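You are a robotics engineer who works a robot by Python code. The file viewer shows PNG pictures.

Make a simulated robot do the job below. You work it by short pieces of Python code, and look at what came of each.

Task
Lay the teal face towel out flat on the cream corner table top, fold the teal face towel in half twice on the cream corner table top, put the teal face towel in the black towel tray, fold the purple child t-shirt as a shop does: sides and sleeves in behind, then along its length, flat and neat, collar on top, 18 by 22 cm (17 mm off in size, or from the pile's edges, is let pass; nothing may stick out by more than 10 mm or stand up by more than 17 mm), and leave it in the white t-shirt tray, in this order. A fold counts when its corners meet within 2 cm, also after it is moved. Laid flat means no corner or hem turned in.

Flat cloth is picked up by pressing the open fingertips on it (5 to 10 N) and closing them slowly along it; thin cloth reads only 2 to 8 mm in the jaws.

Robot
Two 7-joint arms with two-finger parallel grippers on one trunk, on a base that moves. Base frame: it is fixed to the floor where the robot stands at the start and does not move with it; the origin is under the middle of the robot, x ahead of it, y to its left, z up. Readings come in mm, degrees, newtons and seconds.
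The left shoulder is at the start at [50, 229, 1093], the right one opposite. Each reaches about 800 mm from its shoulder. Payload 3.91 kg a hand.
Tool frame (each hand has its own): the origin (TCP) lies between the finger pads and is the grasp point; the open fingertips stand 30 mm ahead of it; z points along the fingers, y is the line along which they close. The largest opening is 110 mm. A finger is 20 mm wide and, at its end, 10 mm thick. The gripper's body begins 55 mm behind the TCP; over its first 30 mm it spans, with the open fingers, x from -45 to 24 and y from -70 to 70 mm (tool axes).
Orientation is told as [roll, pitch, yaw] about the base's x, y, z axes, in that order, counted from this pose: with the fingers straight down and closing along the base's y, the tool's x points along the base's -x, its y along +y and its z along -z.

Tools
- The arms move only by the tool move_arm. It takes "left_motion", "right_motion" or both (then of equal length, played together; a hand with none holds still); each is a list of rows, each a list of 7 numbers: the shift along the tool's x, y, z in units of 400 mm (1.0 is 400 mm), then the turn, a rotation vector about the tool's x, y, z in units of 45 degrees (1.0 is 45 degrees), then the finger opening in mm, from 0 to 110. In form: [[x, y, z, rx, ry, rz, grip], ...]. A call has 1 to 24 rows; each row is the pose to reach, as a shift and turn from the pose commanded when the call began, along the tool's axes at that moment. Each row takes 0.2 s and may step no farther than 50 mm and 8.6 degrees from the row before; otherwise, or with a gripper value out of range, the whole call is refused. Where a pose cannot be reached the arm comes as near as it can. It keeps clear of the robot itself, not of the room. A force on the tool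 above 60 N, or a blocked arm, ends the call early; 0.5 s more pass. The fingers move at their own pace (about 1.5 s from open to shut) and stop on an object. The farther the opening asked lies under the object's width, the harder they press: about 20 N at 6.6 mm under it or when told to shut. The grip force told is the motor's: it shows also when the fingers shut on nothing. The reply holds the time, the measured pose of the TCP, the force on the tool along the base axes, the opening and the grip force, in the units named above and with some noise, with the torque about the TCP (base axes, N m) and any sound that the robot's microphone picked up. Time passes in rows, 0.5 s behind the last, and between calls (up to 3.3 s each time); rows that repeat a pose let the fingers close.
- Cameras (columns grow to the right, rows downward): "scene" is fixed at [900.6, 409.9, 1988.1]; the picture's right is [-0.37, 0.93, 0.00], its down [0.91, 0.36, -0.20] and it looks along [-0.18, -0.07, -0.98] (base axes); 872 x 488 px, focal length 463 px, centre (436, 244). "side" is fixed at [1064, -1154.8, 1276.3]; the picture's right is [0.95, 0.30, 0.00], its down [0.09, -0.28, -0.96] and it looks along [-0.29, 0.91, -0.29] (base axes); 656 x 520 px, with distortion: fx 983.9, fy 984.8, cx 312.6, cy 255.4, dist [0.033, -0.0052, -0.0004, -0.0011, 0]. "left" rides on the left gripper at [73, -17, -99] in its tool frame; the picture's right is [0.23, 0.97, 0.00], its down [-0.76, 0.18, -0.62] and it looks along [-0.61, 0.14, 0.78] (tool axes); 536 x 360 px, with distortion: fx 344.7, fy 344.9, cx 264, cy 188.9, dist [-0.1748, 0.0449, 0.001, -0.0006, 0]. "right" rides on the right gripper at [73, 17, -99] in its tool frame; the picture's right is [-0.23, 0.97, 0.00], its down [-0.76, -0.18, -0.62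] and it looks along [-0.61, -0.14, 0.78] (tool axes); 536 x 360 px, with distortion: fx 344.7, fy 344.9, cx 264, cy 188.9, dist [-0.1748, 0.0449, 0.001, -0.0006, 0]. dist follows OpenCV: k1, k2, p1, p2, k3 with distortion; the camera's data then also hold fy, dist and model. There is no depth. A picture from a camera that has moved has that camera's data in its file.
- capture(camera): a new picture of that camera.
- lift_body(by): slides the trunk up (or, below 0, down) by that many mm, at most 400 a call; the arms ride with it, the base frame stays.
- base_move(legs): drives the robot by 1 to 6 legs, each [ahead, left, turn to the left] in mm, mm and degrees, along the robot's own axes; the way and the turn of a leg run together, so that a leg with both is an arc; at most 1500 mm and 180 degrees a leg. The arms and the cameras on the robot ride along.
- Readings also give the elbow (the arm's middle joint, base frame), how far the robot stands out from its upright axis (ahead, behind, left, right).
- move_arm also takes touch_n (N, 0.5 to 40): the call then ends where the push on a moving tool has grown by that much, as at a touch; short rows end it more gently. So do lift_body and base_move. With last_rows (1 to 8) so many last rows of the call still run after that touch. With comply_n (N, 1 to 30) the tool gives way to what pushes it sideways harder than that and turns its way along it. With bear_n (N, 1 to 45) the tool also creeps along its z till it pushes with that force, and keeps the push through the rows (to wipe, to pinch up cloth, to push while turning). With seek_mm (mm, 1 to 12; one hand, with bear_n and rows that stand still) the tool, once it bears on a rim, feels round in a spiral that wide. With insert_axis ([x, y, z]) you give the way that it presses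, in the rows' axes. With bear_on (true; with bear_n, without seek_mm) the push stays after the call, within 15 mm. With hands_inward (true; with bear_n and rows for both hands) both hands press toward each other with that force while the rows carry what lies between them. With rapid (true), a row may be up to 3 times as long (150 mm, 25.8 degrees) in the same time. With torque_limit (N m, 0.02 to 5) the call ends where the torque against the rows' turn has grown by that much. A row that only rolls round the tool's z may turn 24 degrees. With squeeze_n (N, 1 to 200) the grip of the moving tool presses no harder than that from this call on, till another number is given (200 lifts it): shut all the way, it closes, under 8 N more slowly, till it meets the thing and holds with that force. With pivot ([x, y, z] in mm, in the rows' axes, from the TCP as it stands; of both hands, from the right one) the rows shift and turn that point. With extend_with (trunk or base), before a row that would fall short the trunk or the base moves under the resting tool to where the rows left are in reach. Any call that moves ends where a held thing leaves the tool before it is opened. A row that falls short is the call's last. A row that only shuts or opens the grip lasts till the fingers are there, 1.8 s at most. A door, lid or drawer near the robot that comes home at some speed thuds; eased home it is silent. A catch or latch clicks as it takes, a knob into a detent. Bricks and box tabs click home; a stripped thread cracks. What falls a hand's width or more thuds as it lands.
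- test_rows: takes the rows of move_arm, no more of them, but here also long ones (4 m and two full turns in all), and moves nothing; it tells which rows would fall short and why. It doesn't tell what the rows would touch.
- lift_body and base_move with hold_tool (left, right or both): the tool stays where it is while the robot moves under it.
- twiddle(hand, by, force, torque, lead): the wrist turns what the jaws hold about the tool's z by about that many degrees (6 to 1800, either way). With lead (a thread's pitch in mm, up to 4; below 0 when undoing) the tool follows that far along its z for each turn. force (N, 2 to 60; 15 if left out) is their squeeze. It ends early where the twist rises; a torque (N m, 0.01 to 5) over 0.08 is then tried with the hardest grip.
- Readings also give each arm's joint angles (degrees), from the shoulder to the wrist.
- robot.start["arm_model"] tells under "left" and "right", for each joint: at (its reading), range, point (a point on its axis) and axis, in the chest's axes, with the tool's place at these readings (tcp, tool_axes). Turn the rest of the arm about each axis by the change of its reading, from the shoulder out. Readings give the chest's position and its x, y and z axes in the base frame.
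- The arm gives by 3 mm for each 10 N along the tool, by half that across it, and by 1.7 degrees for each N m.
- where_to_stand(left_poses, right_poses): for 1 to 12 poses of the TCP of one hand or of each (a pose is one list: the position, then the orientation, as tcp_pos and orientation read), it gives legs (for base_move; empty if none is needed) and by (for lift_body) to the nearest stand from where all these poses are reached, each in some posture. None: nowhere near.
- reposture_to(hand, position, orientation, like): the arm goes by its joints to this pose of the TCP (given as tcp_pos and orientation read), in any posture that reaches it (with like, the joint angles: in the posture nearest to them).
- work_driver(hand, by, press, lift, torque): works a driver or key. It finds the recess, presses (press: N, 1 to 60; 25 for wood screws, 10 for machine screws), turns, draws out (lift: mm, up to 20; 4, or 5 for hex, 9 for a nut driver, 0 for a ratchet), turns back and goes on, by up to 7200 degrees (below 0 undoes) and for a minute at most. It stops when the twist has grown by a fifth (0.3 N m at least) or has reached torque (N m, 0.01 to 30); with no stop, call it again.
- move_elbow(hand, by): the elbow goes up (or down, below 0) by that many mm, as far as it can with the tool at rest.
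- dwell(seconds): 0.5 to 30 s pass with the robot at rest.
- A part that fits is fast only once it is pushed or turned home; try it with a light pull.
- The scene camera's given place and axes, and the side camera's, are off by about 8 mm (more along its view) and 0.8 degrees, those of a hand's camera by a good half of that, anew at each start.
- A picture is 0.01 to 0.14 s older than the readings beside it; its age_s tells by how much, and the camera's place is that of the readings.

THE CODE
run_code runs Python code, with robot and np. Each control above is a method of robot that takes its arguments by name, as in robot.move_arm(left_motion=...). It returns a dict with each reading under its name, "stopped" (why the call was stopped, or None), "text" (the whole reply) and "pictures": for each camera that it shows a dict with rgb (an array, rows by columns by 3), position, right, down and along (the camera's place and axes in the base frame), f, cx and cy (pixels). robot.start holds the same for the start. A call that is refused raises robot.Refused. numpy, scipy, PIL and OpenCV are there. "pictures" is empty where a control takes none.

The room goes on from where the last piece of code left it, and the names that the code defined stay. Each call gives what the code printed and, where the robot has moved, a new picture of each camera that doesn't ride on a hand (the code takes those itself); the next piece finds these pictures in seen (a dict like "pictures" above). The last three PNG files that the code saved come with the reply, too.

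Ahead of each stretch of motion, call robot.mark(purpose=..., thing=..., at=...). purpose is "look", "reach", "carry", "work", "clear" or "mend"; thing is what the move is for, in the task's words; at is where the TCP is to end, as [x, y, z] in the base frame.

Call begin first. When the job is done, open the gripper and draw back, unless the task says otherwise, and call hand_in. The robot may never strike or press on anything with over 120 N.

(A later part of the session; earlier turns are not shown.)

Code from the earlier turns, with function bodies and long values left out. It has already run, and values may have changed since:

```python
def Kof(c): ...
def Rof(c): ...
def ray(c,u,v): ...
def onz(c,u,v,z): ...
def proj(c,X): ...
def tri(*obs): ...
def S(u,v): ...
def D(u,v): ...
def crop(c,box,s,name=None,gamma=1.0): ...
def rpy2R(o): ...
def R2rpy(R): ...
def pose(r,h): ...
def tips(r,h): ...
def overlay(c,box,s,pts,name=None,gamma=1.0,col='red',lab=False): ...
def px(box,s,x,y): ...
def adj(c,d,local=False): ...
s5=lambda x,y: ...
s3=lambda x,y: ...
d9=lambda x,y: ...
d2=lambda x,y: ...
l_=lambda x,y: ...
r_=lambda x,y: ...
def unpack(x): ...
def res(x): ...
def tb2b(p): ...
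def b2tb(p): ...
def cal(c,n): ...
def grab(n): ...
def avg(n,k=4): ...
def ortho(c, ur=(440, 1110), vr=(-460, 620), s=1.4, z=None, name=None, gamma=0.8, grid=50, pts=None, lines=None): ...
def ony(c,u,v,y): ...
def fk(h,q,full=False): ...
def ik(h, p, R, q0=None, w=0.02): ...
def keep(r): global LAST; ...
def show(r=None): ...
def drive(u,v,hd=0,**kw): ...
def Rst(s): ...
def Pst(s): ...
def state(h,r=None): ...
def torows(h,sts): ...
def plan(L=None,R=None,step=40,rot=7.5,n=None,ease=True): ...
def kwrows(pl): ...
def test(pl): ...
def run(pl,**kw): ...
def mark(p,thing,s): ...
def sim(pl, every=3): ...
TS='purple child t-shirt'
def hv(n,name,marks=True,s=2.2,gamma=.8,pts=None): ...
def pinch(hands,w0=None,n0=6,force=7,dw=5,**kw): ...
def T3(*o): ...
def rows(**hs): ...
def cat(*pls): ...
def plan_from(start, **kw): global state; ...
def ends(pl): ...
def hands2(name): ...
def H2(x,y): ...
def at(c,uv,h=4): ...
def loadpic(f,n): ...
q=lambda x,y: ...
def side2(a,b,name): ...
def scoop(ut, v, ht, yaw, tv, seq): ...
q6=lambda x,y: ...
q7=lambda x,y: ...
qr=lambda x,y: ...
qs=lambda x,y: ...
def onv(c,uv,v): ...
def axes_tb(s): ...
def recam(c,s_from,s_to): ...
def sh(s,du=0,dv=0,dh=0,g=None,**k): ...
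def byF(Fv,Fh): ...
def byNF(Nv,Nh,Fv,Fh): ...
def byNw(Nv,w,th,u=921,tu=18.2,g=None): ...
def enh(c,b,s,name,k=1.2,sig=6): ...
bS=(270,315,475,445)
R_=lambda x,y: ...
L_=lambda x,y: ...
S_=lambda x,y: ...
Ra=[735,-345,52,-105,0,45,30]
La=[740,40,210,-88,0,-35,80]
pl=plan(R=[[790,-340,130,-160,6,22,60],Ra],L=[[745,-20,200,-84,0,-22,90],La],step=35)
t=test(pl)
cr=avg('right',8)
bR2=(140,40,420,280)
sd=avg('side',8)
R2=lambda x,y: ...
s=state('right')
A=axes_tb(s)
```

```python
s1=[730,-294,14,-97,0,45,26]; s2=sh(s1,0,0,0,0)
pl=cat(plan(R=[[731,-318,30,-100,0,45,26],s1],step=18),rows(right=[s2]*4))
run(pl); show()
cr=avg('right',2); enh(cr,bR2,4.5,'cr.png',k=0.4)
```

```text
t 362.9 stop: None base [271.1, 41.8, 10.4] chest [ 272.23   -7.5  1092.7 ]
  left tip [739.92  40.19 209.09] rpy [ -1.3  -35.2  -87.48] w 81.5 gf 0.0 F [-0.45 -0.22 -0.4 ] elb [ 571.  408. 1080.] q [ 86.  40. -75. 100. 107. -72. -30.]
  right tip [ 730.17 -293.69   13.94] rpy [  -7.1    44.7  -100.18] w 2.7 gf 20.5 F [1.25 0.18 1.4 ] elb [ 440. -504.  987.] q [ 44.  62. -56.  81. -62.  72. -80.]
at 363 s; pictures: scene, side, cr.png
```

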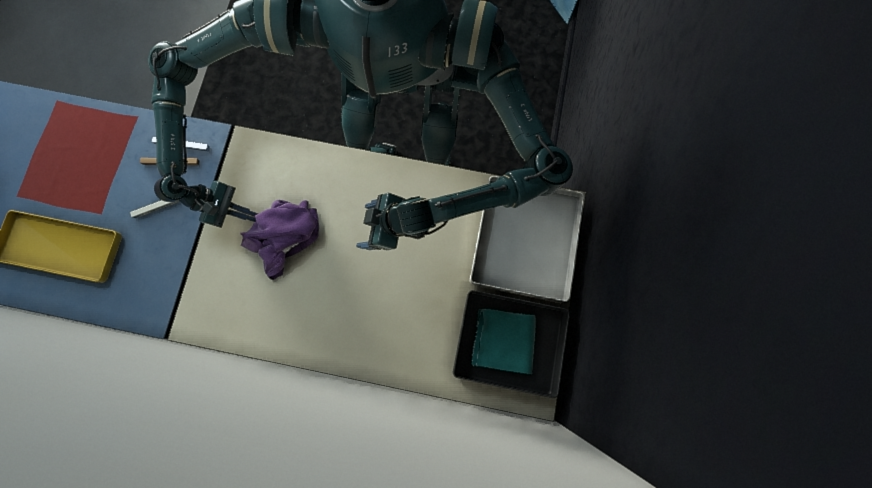

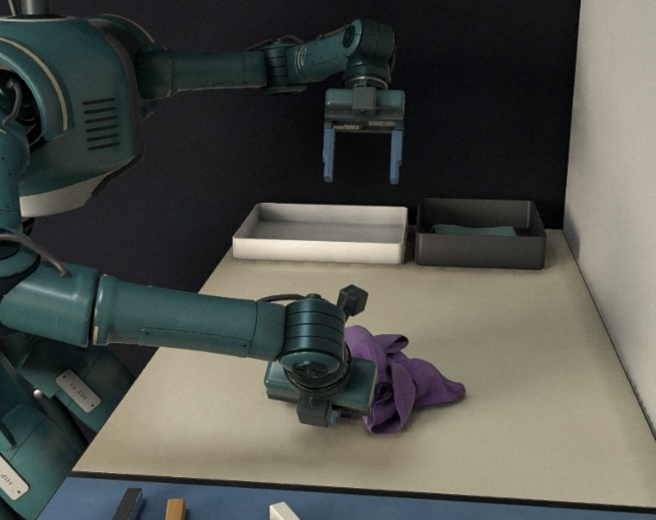

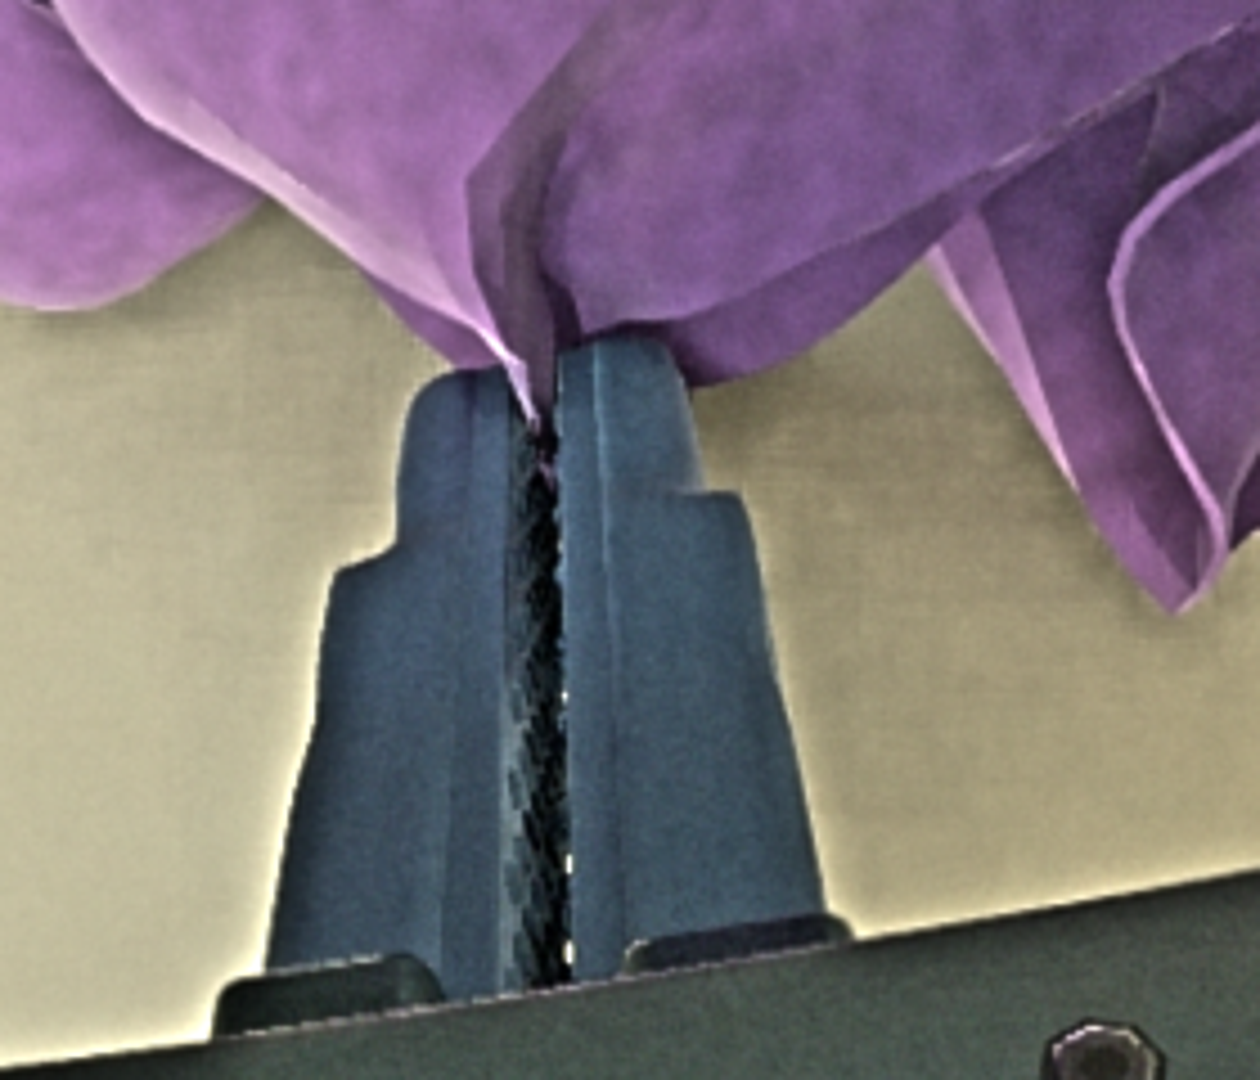

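```python
Rt=[735,-200,520,-92,0,55,0]
pl=plan(R=[[732,-275,120,-97,0,45,0],[735,-225,320,-94,0,50,0],Rt],step=36)
t=test(pl); print(t['text'][:300])
if 'every row' in t['text']:
    mark('work',TS,Rt)
    run(pl); show()
    sd=avg('side',3); bS=(200,0,520,460); enh(sd,bS,2.5,'sd.png',k=0.4,sig=12)
    cl=grab('left'); hv('left','cl.png',marks=False,gamma=0.55)
    cr=grab('right'); hv('right','cr.png',marks=False,gamma=0.6)
```

```text
16 rows; every row is in reach
every row is in reach
t 366.5 stop: None base [271.1, 41.8, 10.4] chest [ 272.25   -7.4  1092.4 ]
  left tip [739.93  40.29 209.09] rpy [ -1.3  -35.2  -87.48] w 81.5 gf 0.1 F [-0.43 -0.13 -0.2 ] elb [ 571.  408. 1080.] q [ 86.  40. -75. 100. 107. -72. -30.]
  right tip [ 733.49 -198.09  520.55] rpy [ -3.1   54.6  -93.88] w 2.7 gf 19.9 F [1.83 0.58 0.7 ] elb [ 557. -426. 1166.] q [104.  40. -44.  65. -54. 107. -33.]
at 371 s; pictures: scene, side, sd.png, cl.png, cr.png
```

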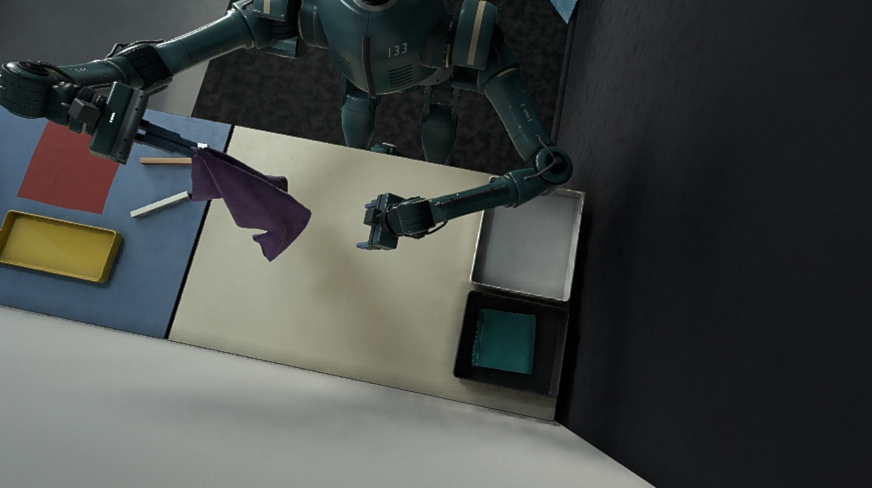

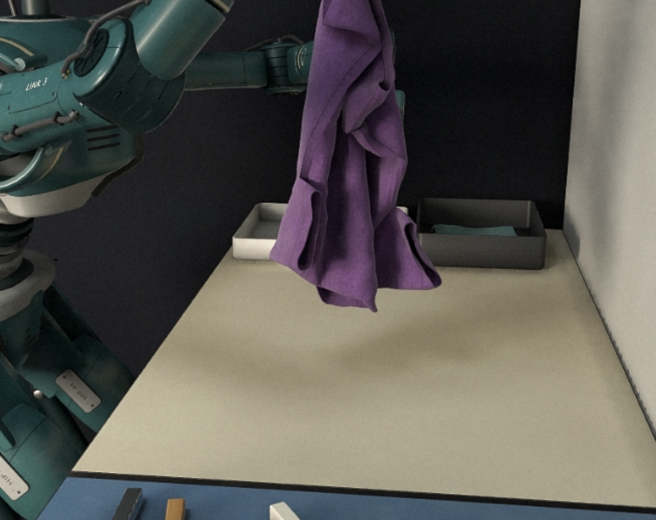

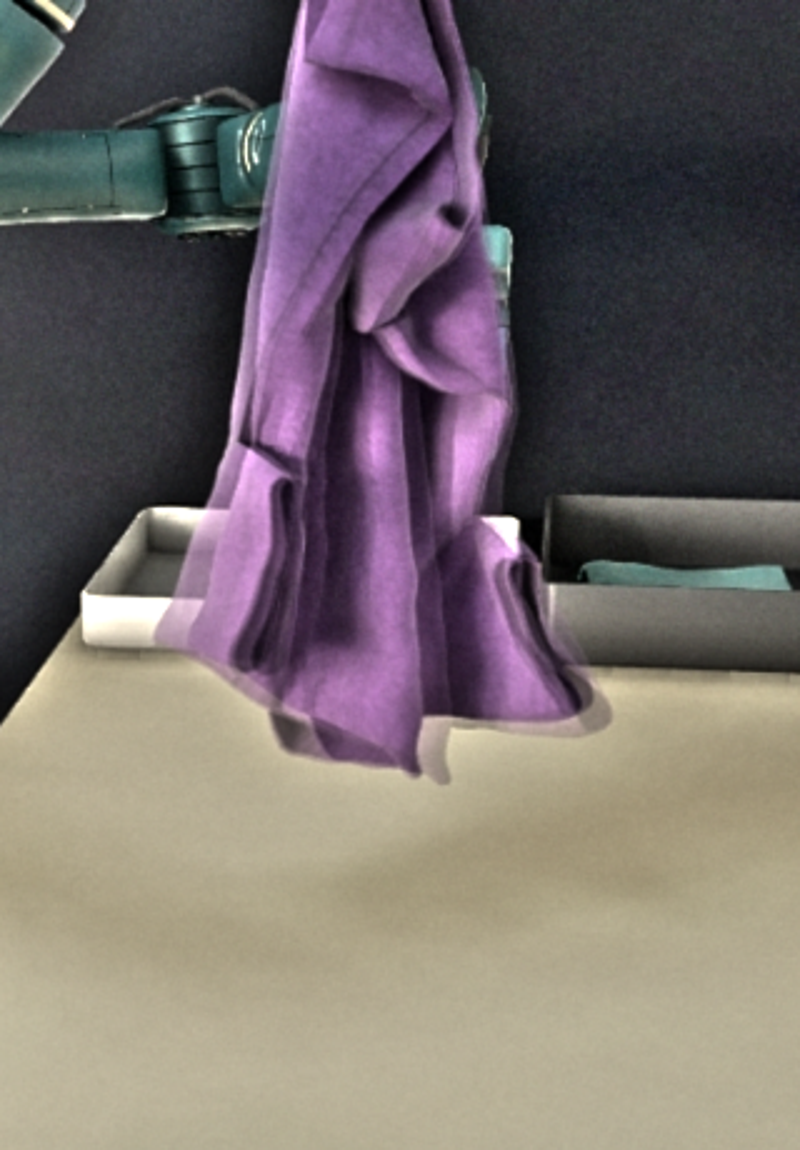

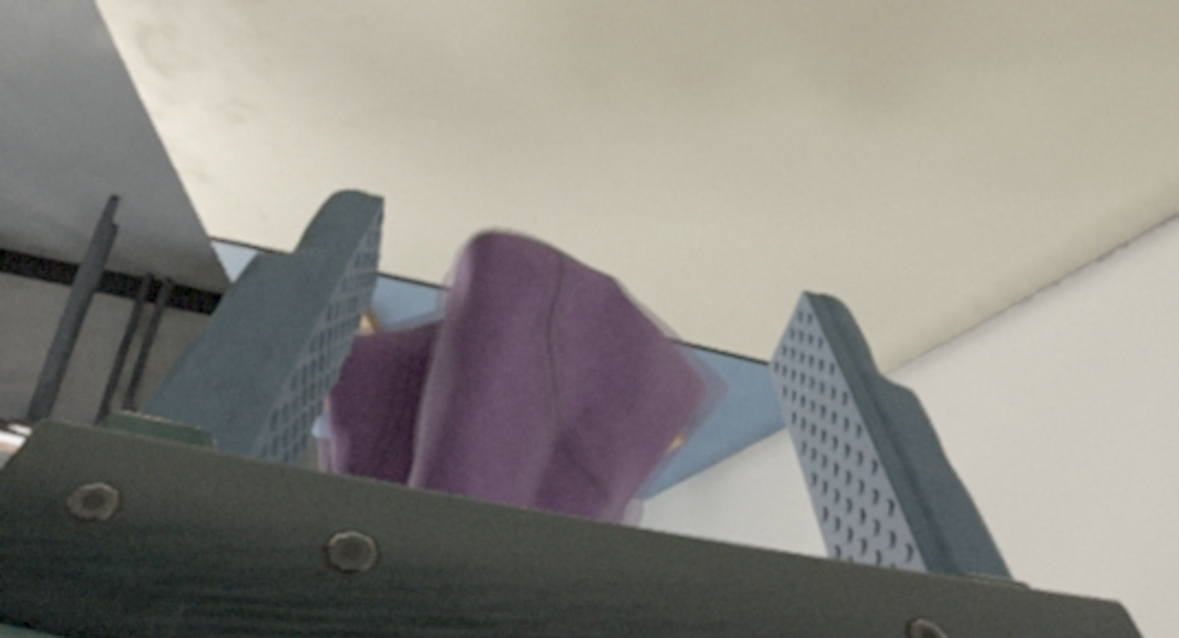

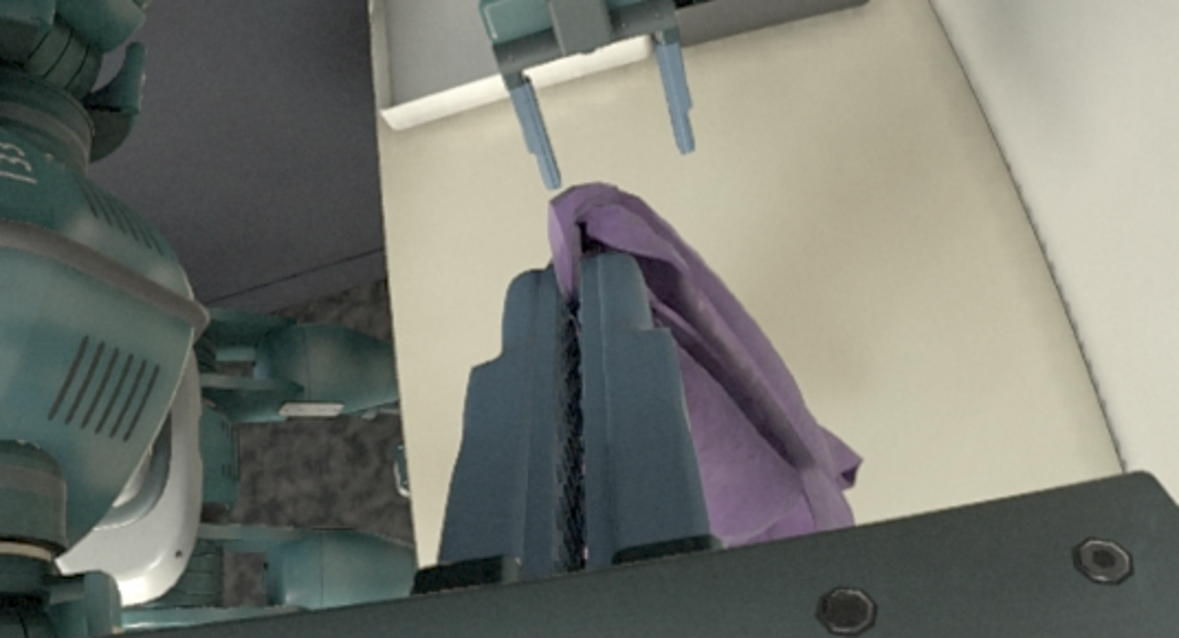

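```python
sd=avg('side',8); bS=(255,0,455,180); enh(sd,bS,6,'sd.png',k=0.6,sig=10)
bS2=(255,160,455,325); enh(sd,bS2,6,'sd2.png',k=0.6,sig=10)
cs=avg('scene',8); box=(170,130,330,275); enh(cs,box,7,'sc.png',k=0.6,sig=10)
```

```text
at 371 s; pictures: sd.png, sd2.png, sc.png
```

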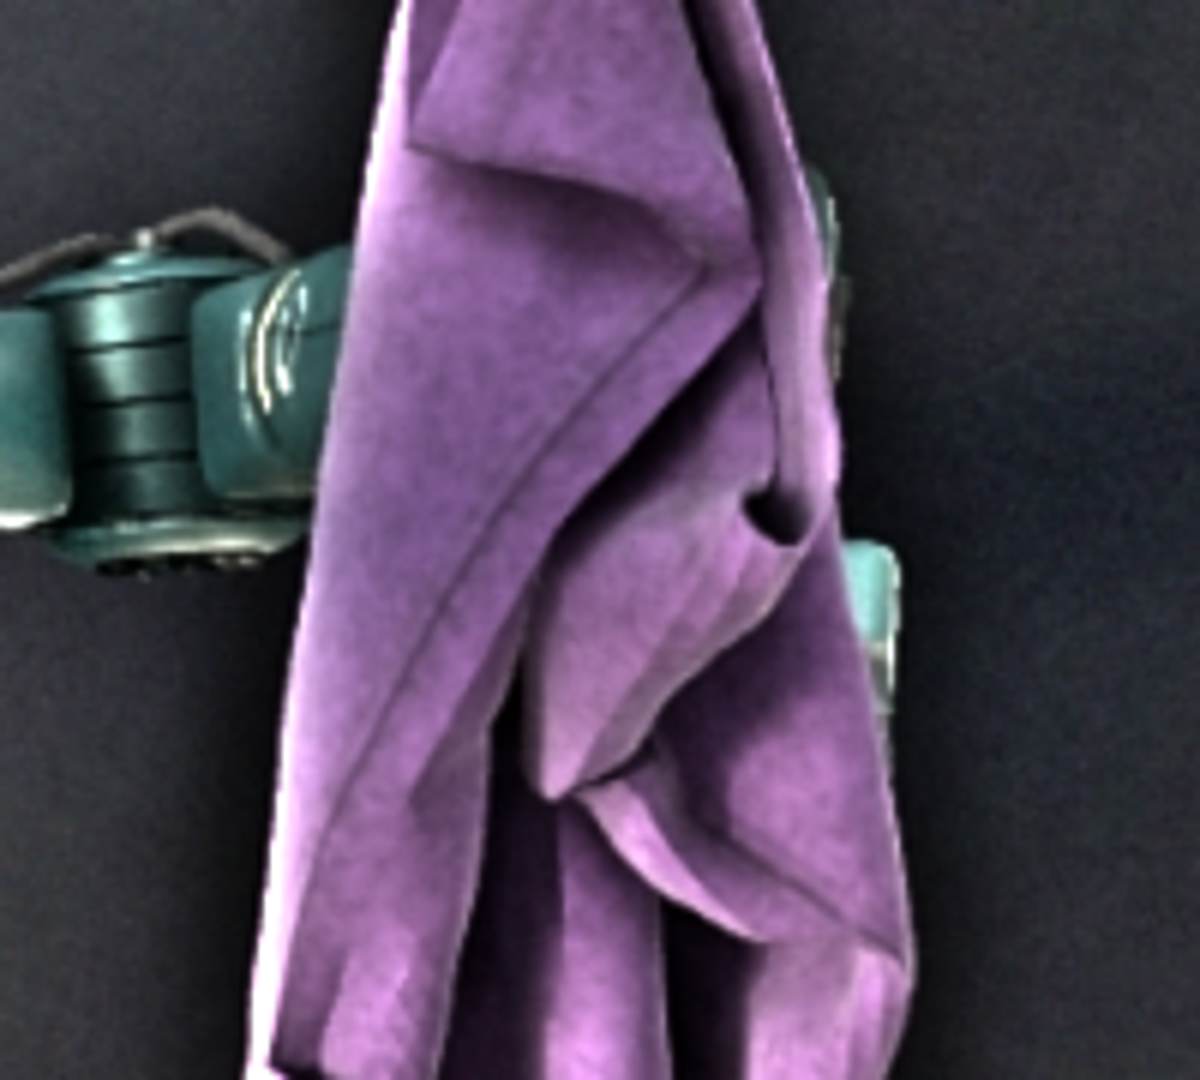

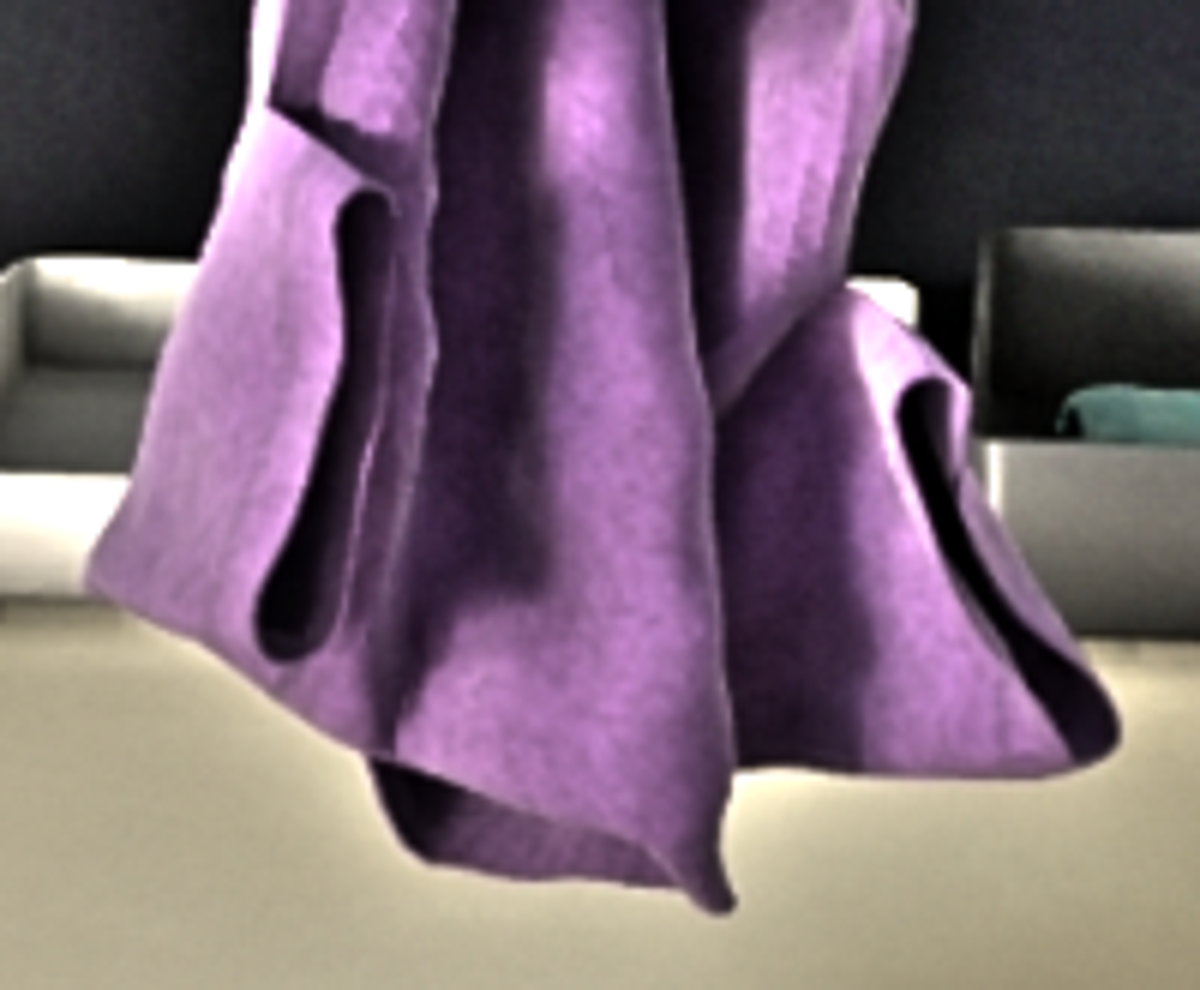

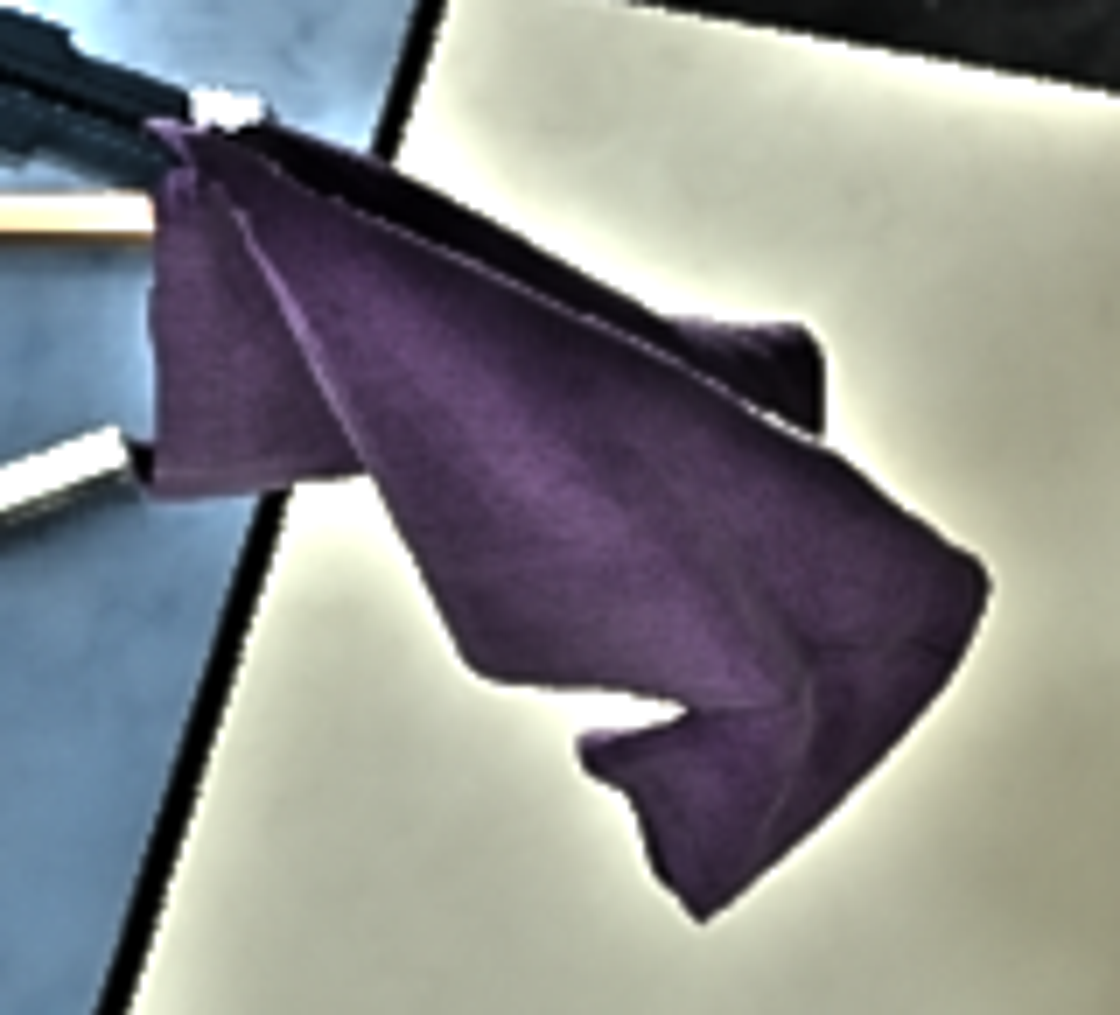

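```python
cl=avg('left',8); bL=(130,90,340,250); enh(cl,bL,6,'cl.png',k=0.7,sig=10)
S1=lambda x,y:(sd,*px(bS,6,x,y)); S2=lambda x,y:(sd,*px(bS2,6,x,y)); C_=lambda x,y:(cs,*px(box,7,x,y))
print('cuff2 top corner',T3(S2(1110,740),C_(703,918)))
print('cuff2 underarm corner',T3(S2(945,385),C_(580,745)))
print('armpit2',T3(S2(850,290),C_(688,710)))
print('elbow of side 2',T3(S1(905,965),C_(480,675)))
print('hem fold',T3(S1(800,540),C_(145,488)),T3(S1(760,280),C_(145,488)))
print('shoulder1',T3(S2(88,580),C_(812,328)))
for p in [(730,910),(430,860),(370,765)]: print('bulge',p,T3(S2(*p),C_(990,590)))
```

```text
cuff2 top corner (array([ 851.33, -179.25,  134.88]), [1.1, 1.1])
cuff2 underarm corner (array([ 814.46, -202.68,  214.69]), [3.4, 3.4])
armpit2 (array([ 796.02, -167.78,  224.16]), [1.6, 1.6])
elbow of side 2 (array([ 807.62, -205.43,  289.82]), [0.7, 0.7])
hem fold (array([ 788.97, -268.98,  378.45]), [1.0, 1.0]) (array([ 788.27, -245.93,  419.45]), [7.7, 7.7])
shoulder1 (array([ 644.3 , -186.81,  163.86]), [0.8, 0.8])
bulge (730, 910) (array([ 740.18, -126.82,   82.95]), [33.9, 33.9])
bulge (430, 860) (array([ 707.24, -127.62,   84.95]), [1.3, 1.3])
bulge (370, 765) (array([ 702.19, -122.91,  102.6 ]), [7.4, 7.4])
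at 371 s; pictures: cl.png
```

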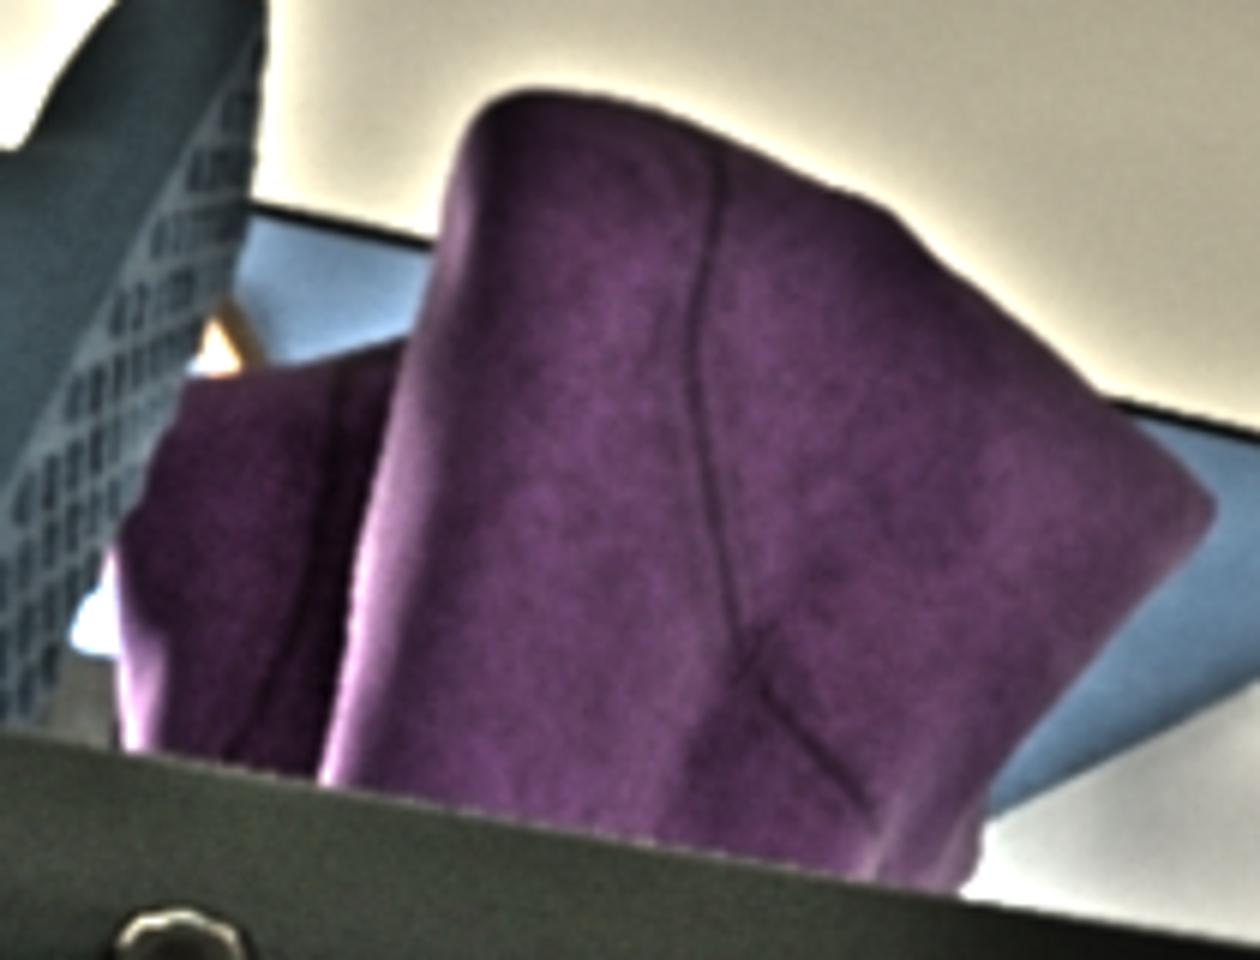

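```python
Rt=[680,-110,520,-3,20,24,0]; Lt=[705,105,160,-113,-28,-66,50]
pl=plan(R=[Rt],L=[Lt],step=30,rot=6.5)
t=test(pl); print(t['text'][:400]); sim(pl,5)
```

```text
18 rows; every row is in reach
every row is in reach
left 0 [739.  42. 208. -89.  -1. -36.  79.] q [ 85.  41. -74.  99. 108. -72. -32.] err 0 0 elb [ 569.  409. 1077.]
left 5 [729.  61. 193. -96.  -9. -45.  70.] q [ 77.  45. -70.  96. 118. -73. -49.] err 0 0 elb [ 551.  426. 1046.]
left 10 [ 718.   80.  179. -103.  -17.  -54.   61.] q [ 69.  47. -66.  91. 128. -76. -66.] err 0 0 elb [ 535.  434. 1017.]
left 15 [ 708.   99.  164. -111.  -26.  -63.   53.] q [ 61.  47. -62.  85. 137. -81. -81.] err 0 0 elb [522. 436. 990.]
left 17 [ 705.  105.  160. -113.  -28.  -66.   50.] q [ 58.  47. -61.  83. 140. -83. -86.] err 0 0 elb [519. 435. 982.]
right 0 [ 732. -195.  521.  -90.    1.   54.    0.] q [104.  40. -44.  66. -55. 107. -35.] err 0 0 elb [ 558. -425. 1167.]
right 5 [ 716. -170.  520.  -63.    7.   45.    0.] q [107.  38. -43.  74. -62. 108. -56.] err 0 0 elb [ 561. -415. 1178.]
right 10 [ 700. -144.  520.  -37.   12.   36.    0.] q [110.  34. -44.  81. -69. 110. -77.] err 0 0 elb [ 567. -399. 1194.]
right 15 [ 685. -118.  520.  -11.   18.   27.    0.] q [114.  31. -47.  86. -74. 112. -99.] err 0 0 elb [ 567. -382. 1218.]
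right 17 [ 680. -110.  520.   -3.   20.   24.    0.] q [ 117.   30.  -50.   87.  -74.  112. -106.] err 0 0 elb [ 564. -377. 1228.]
at 371 s; pictures: scene, side
```

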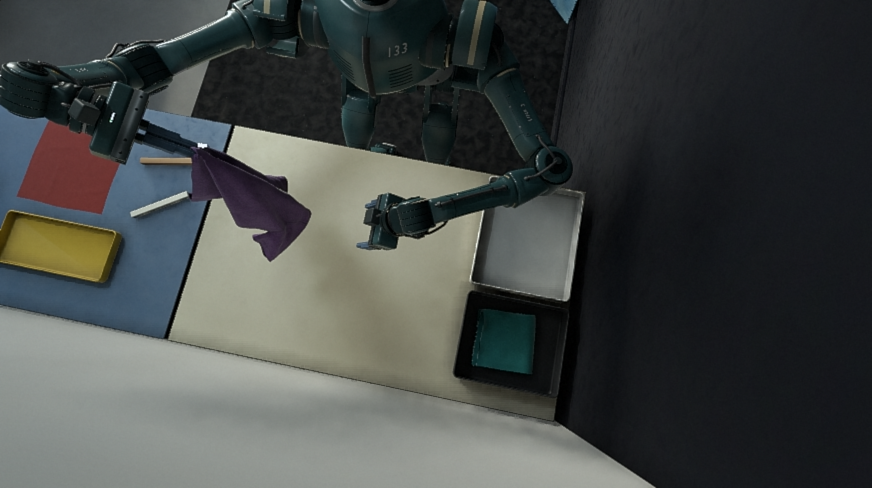

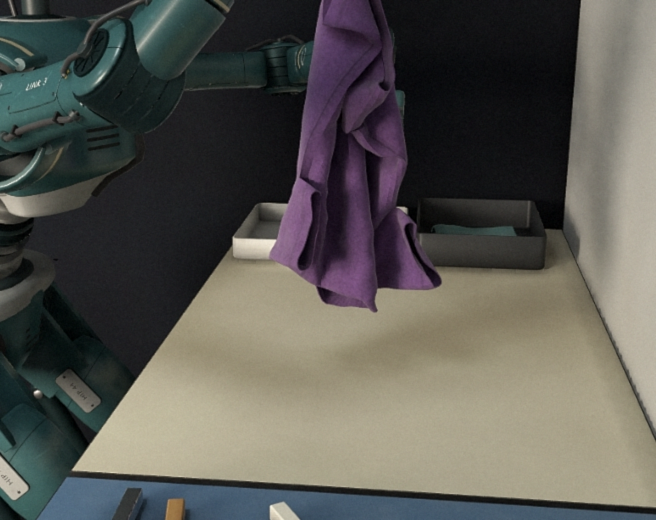

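```python
mark('reach',TS,[665,0,137,-113,-28,-66,0])
run(pl); show()
cl=grab('left'); hv('left','cl.png',marks=False,gamma=0.55)
```

```text
t 375.4 stop: None base [271.1, 41.8, 10.4] chest [ 272.31   -7.62 1092.7 ]
  left tip [705.39 105.53 160.78] rpy [  -0.3   -71.7  -112.68] w 50.3 gf 0.2 F [ 0.17 -0.74 -0.9 ] elb [520. 434. 982.] q [ 58.  46. -61.  83. 140. -84. -85.]
  right tip [ 680.25 -110.95  519.49] rpy [ 26.   -18.2   -6.88] w 2.7 gf 20.4 F [0.51 1.13 0.2 ] elb [ 536. -398. 1250.] q [ 124.   35.  -63.   87.  -66.  104. -109.]
at 377 s; pictures: scene, side, cl.png
```

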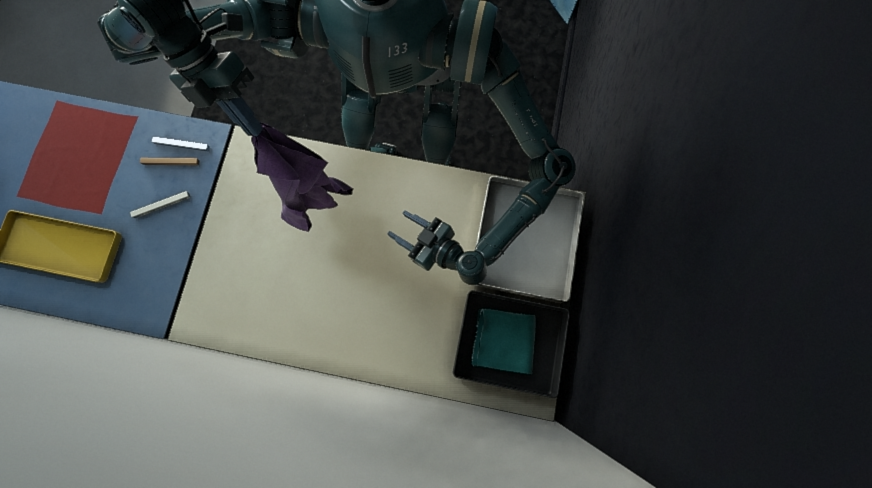

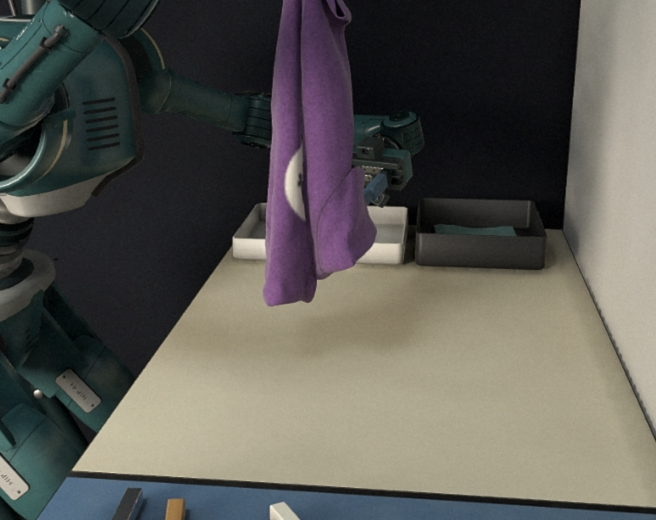

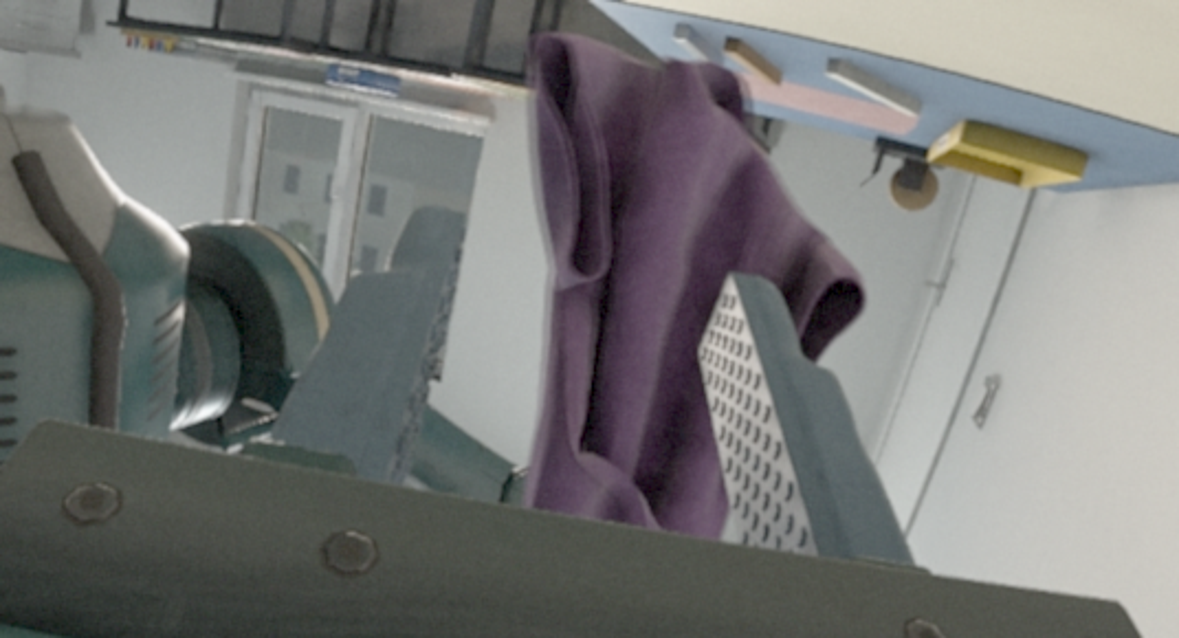

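```python
sd=avg('side',8); bS=(180,0,400,330); enh(sd,bS,3.4,'sd.png',k=0.6,sig=10)
cs=avg('scene',8); box=(220,90,400,250); enh(cs,box,6,'sc.png',k=0.6,sig=10)
cl=avg('left',8); bL=(0,0,536,300); enh(cl,bL,2.7,'cl.png',k=0.6,sig=12)
```

```text
at 377 s; pictures: sd.png, sc.png, cl.png
```

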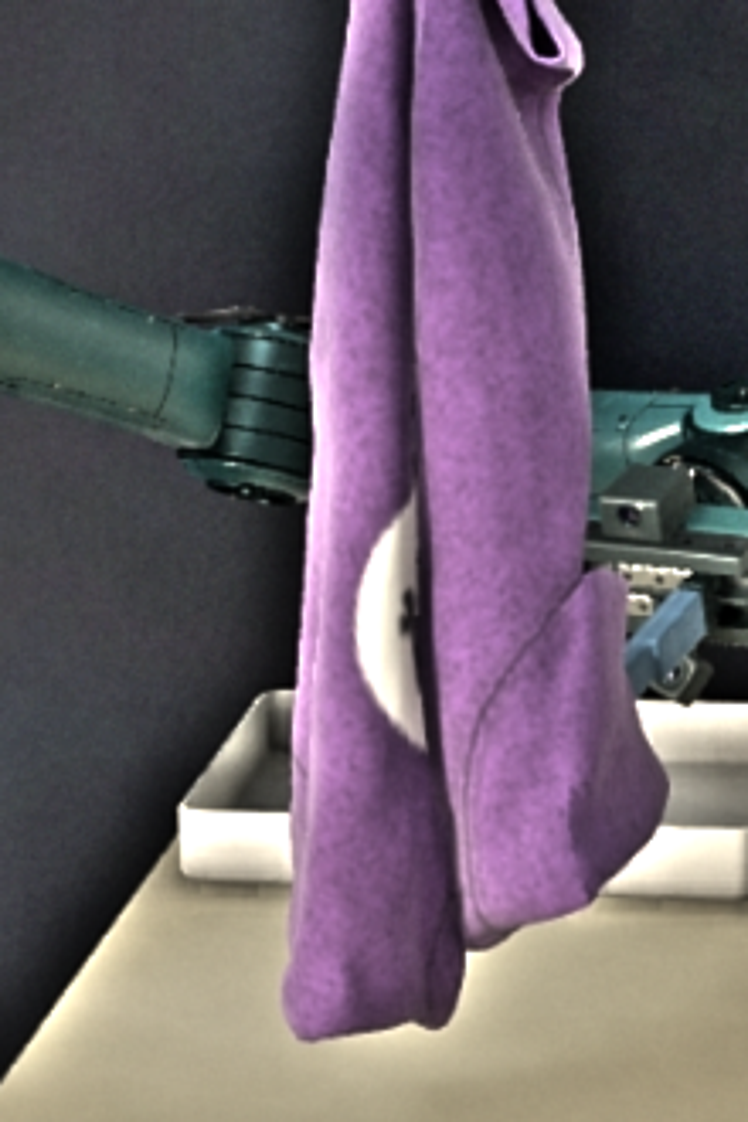

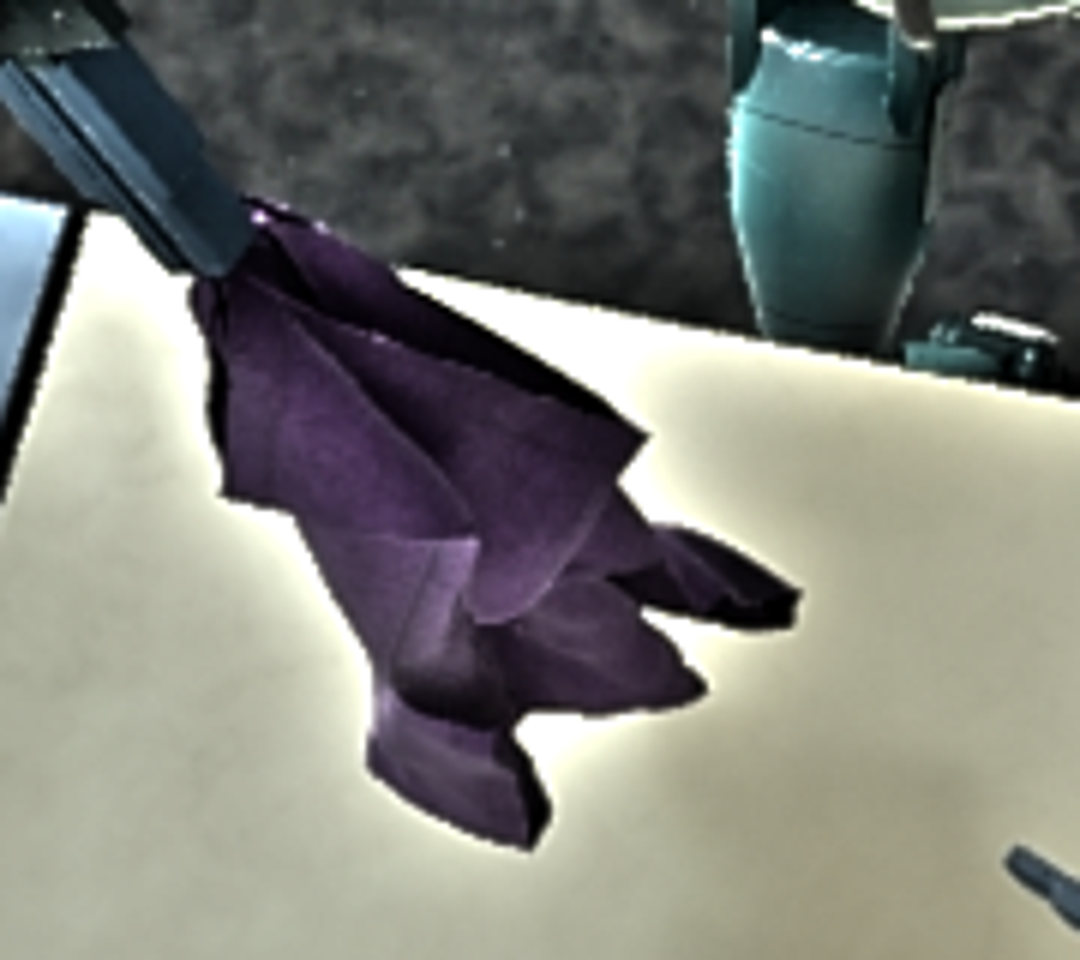

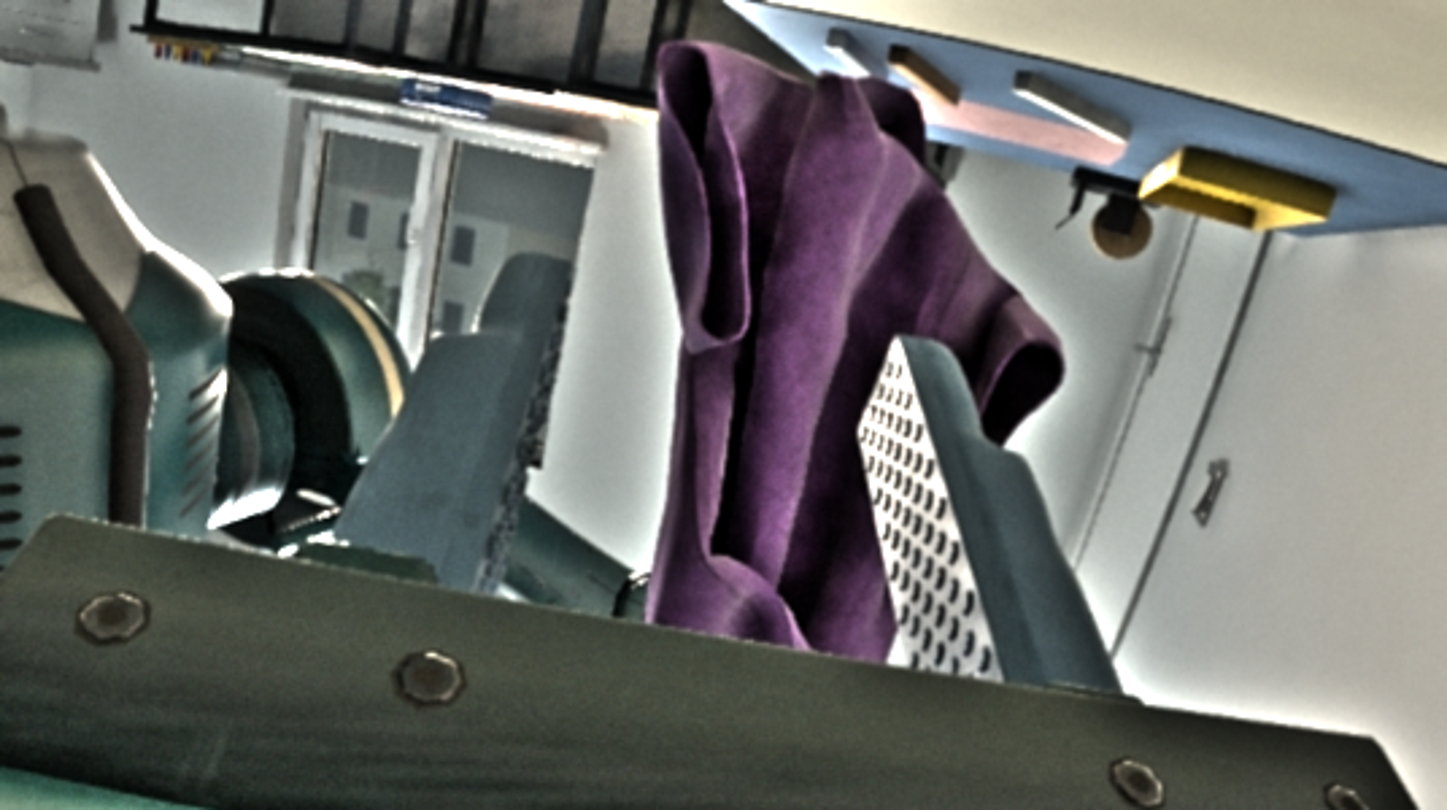

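```python
C_=lambda x,y:(cs,*px(box,6,x,y)); L_=lambda x,y:(cl,*px(bL,2.7,x,y))
s=state('left'); A=axes_tb(s)
for nm,a,b in [('top a',(662,48),(798,595)),('top b',(708,58),(793,625)),('top mid',(683,42),(797,610)),('under',(715,348),(660,530)),('under',(715,348),(700,590)),('seam far',(812,82),(640,605))]:
    X=T3(L_(*a),C_(*b)); print(nm,X,(A.T@(X[0]-s[:3])).round(1))
```

```text
top a (array([621.68, -34.95,  98.15]), [0.7, 0.7]) [  8.6 -22.2 173.5]
top b (array([636.5 , -34.08,  98.89]), [0.3, 0.3]) [ 10.   -8.9 167. ]
top mid (array([627.88, -34.62,  95.34]), [0.4, 0.4]) [ 12.1 -16.6 171.8]
under (array([641.37, -73.28, 193.58]), [6.4, 6.4]) [-90.7  10.8 169.7]
under (array([654.54, -51.65, 188.14]), [0.0, 0.0]) [-77.7  14.5 147.6]
seam far (array([ 645.28, -103.59,   92.33]), [6.6, 6.6]) [ -2.9  26.4 226.6]
at 377 s; pictures: none, as the robot has not moved
```

```python
Lg=[628,-54,107,-100,-12,-69,46]
pl=plan(L=[[645,10,118,-103,-15,-68,46],Lg],step=26)
t=test(pl); print(t['text'][:200])
if 'every row' in t['text']:
    run(pl); show()
    cl=grab('left'); enh(cl,(130,40,420,280),4,'cl0.png',k=0.4,sig=12)
    run(rows(left=[sh(Lg,g=0)])); show()
    cl=grab('left'); enh(cl,(130,40,420,280),4,'cl.png',k=0.4,sig=12)
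```

```text
9 rows; every row is in reach
every row is in reach
t 379.2 stop: None base [271.1, 41.8, 10.4] chest [ 272.33   -7.52 1092.8 ]
  left tip [627.54 -54.52 106.54] rpy [  -0.    -69.8  -100.08] w 47.6 gf 0.0 F [ 0.16 -0.23 -0.9 ] elb [519. 412. 946.] q [ 52.  41. -73. 110. 118. -40. -64.]
  right tip [ 680.29 -110.87  519.29] rpy [ 26.   -18.2   -6.98] w 2.7 gf 20.2 F [0.69 0.99 0.  ] elb [ 536. -398. 1250.] q [ 124.   35.  -63.   87.  -66.  104. -109.]
t 380.1 stop: None base [271.1, 41.8, 10.4] chest [ 272.23   -7.5  1092.8 ]
  left tip [628.53 -53.37 106.29] rpy [   0.5   -70.3  -100.48] w 2.7 gf 19.6 F [ 0.04 -0.31 -0.8 ] elb [517. 412. 944.] q [ 51.  41. -72. 110. 118. -41. -64.]
  right tip [ 680.19 -110.85  519.39] rpy [ 26.   -18.2   -6.98] w 2.7 gf 19.8 F [ 0.59  1.01 -0.1 ] elb [ 536. -398. 1250.] q [ 124.   35.  -63.   87.  -66.  104. -109.]
at 381 s; pictures: scene, side, cl0.png, cl.png
```

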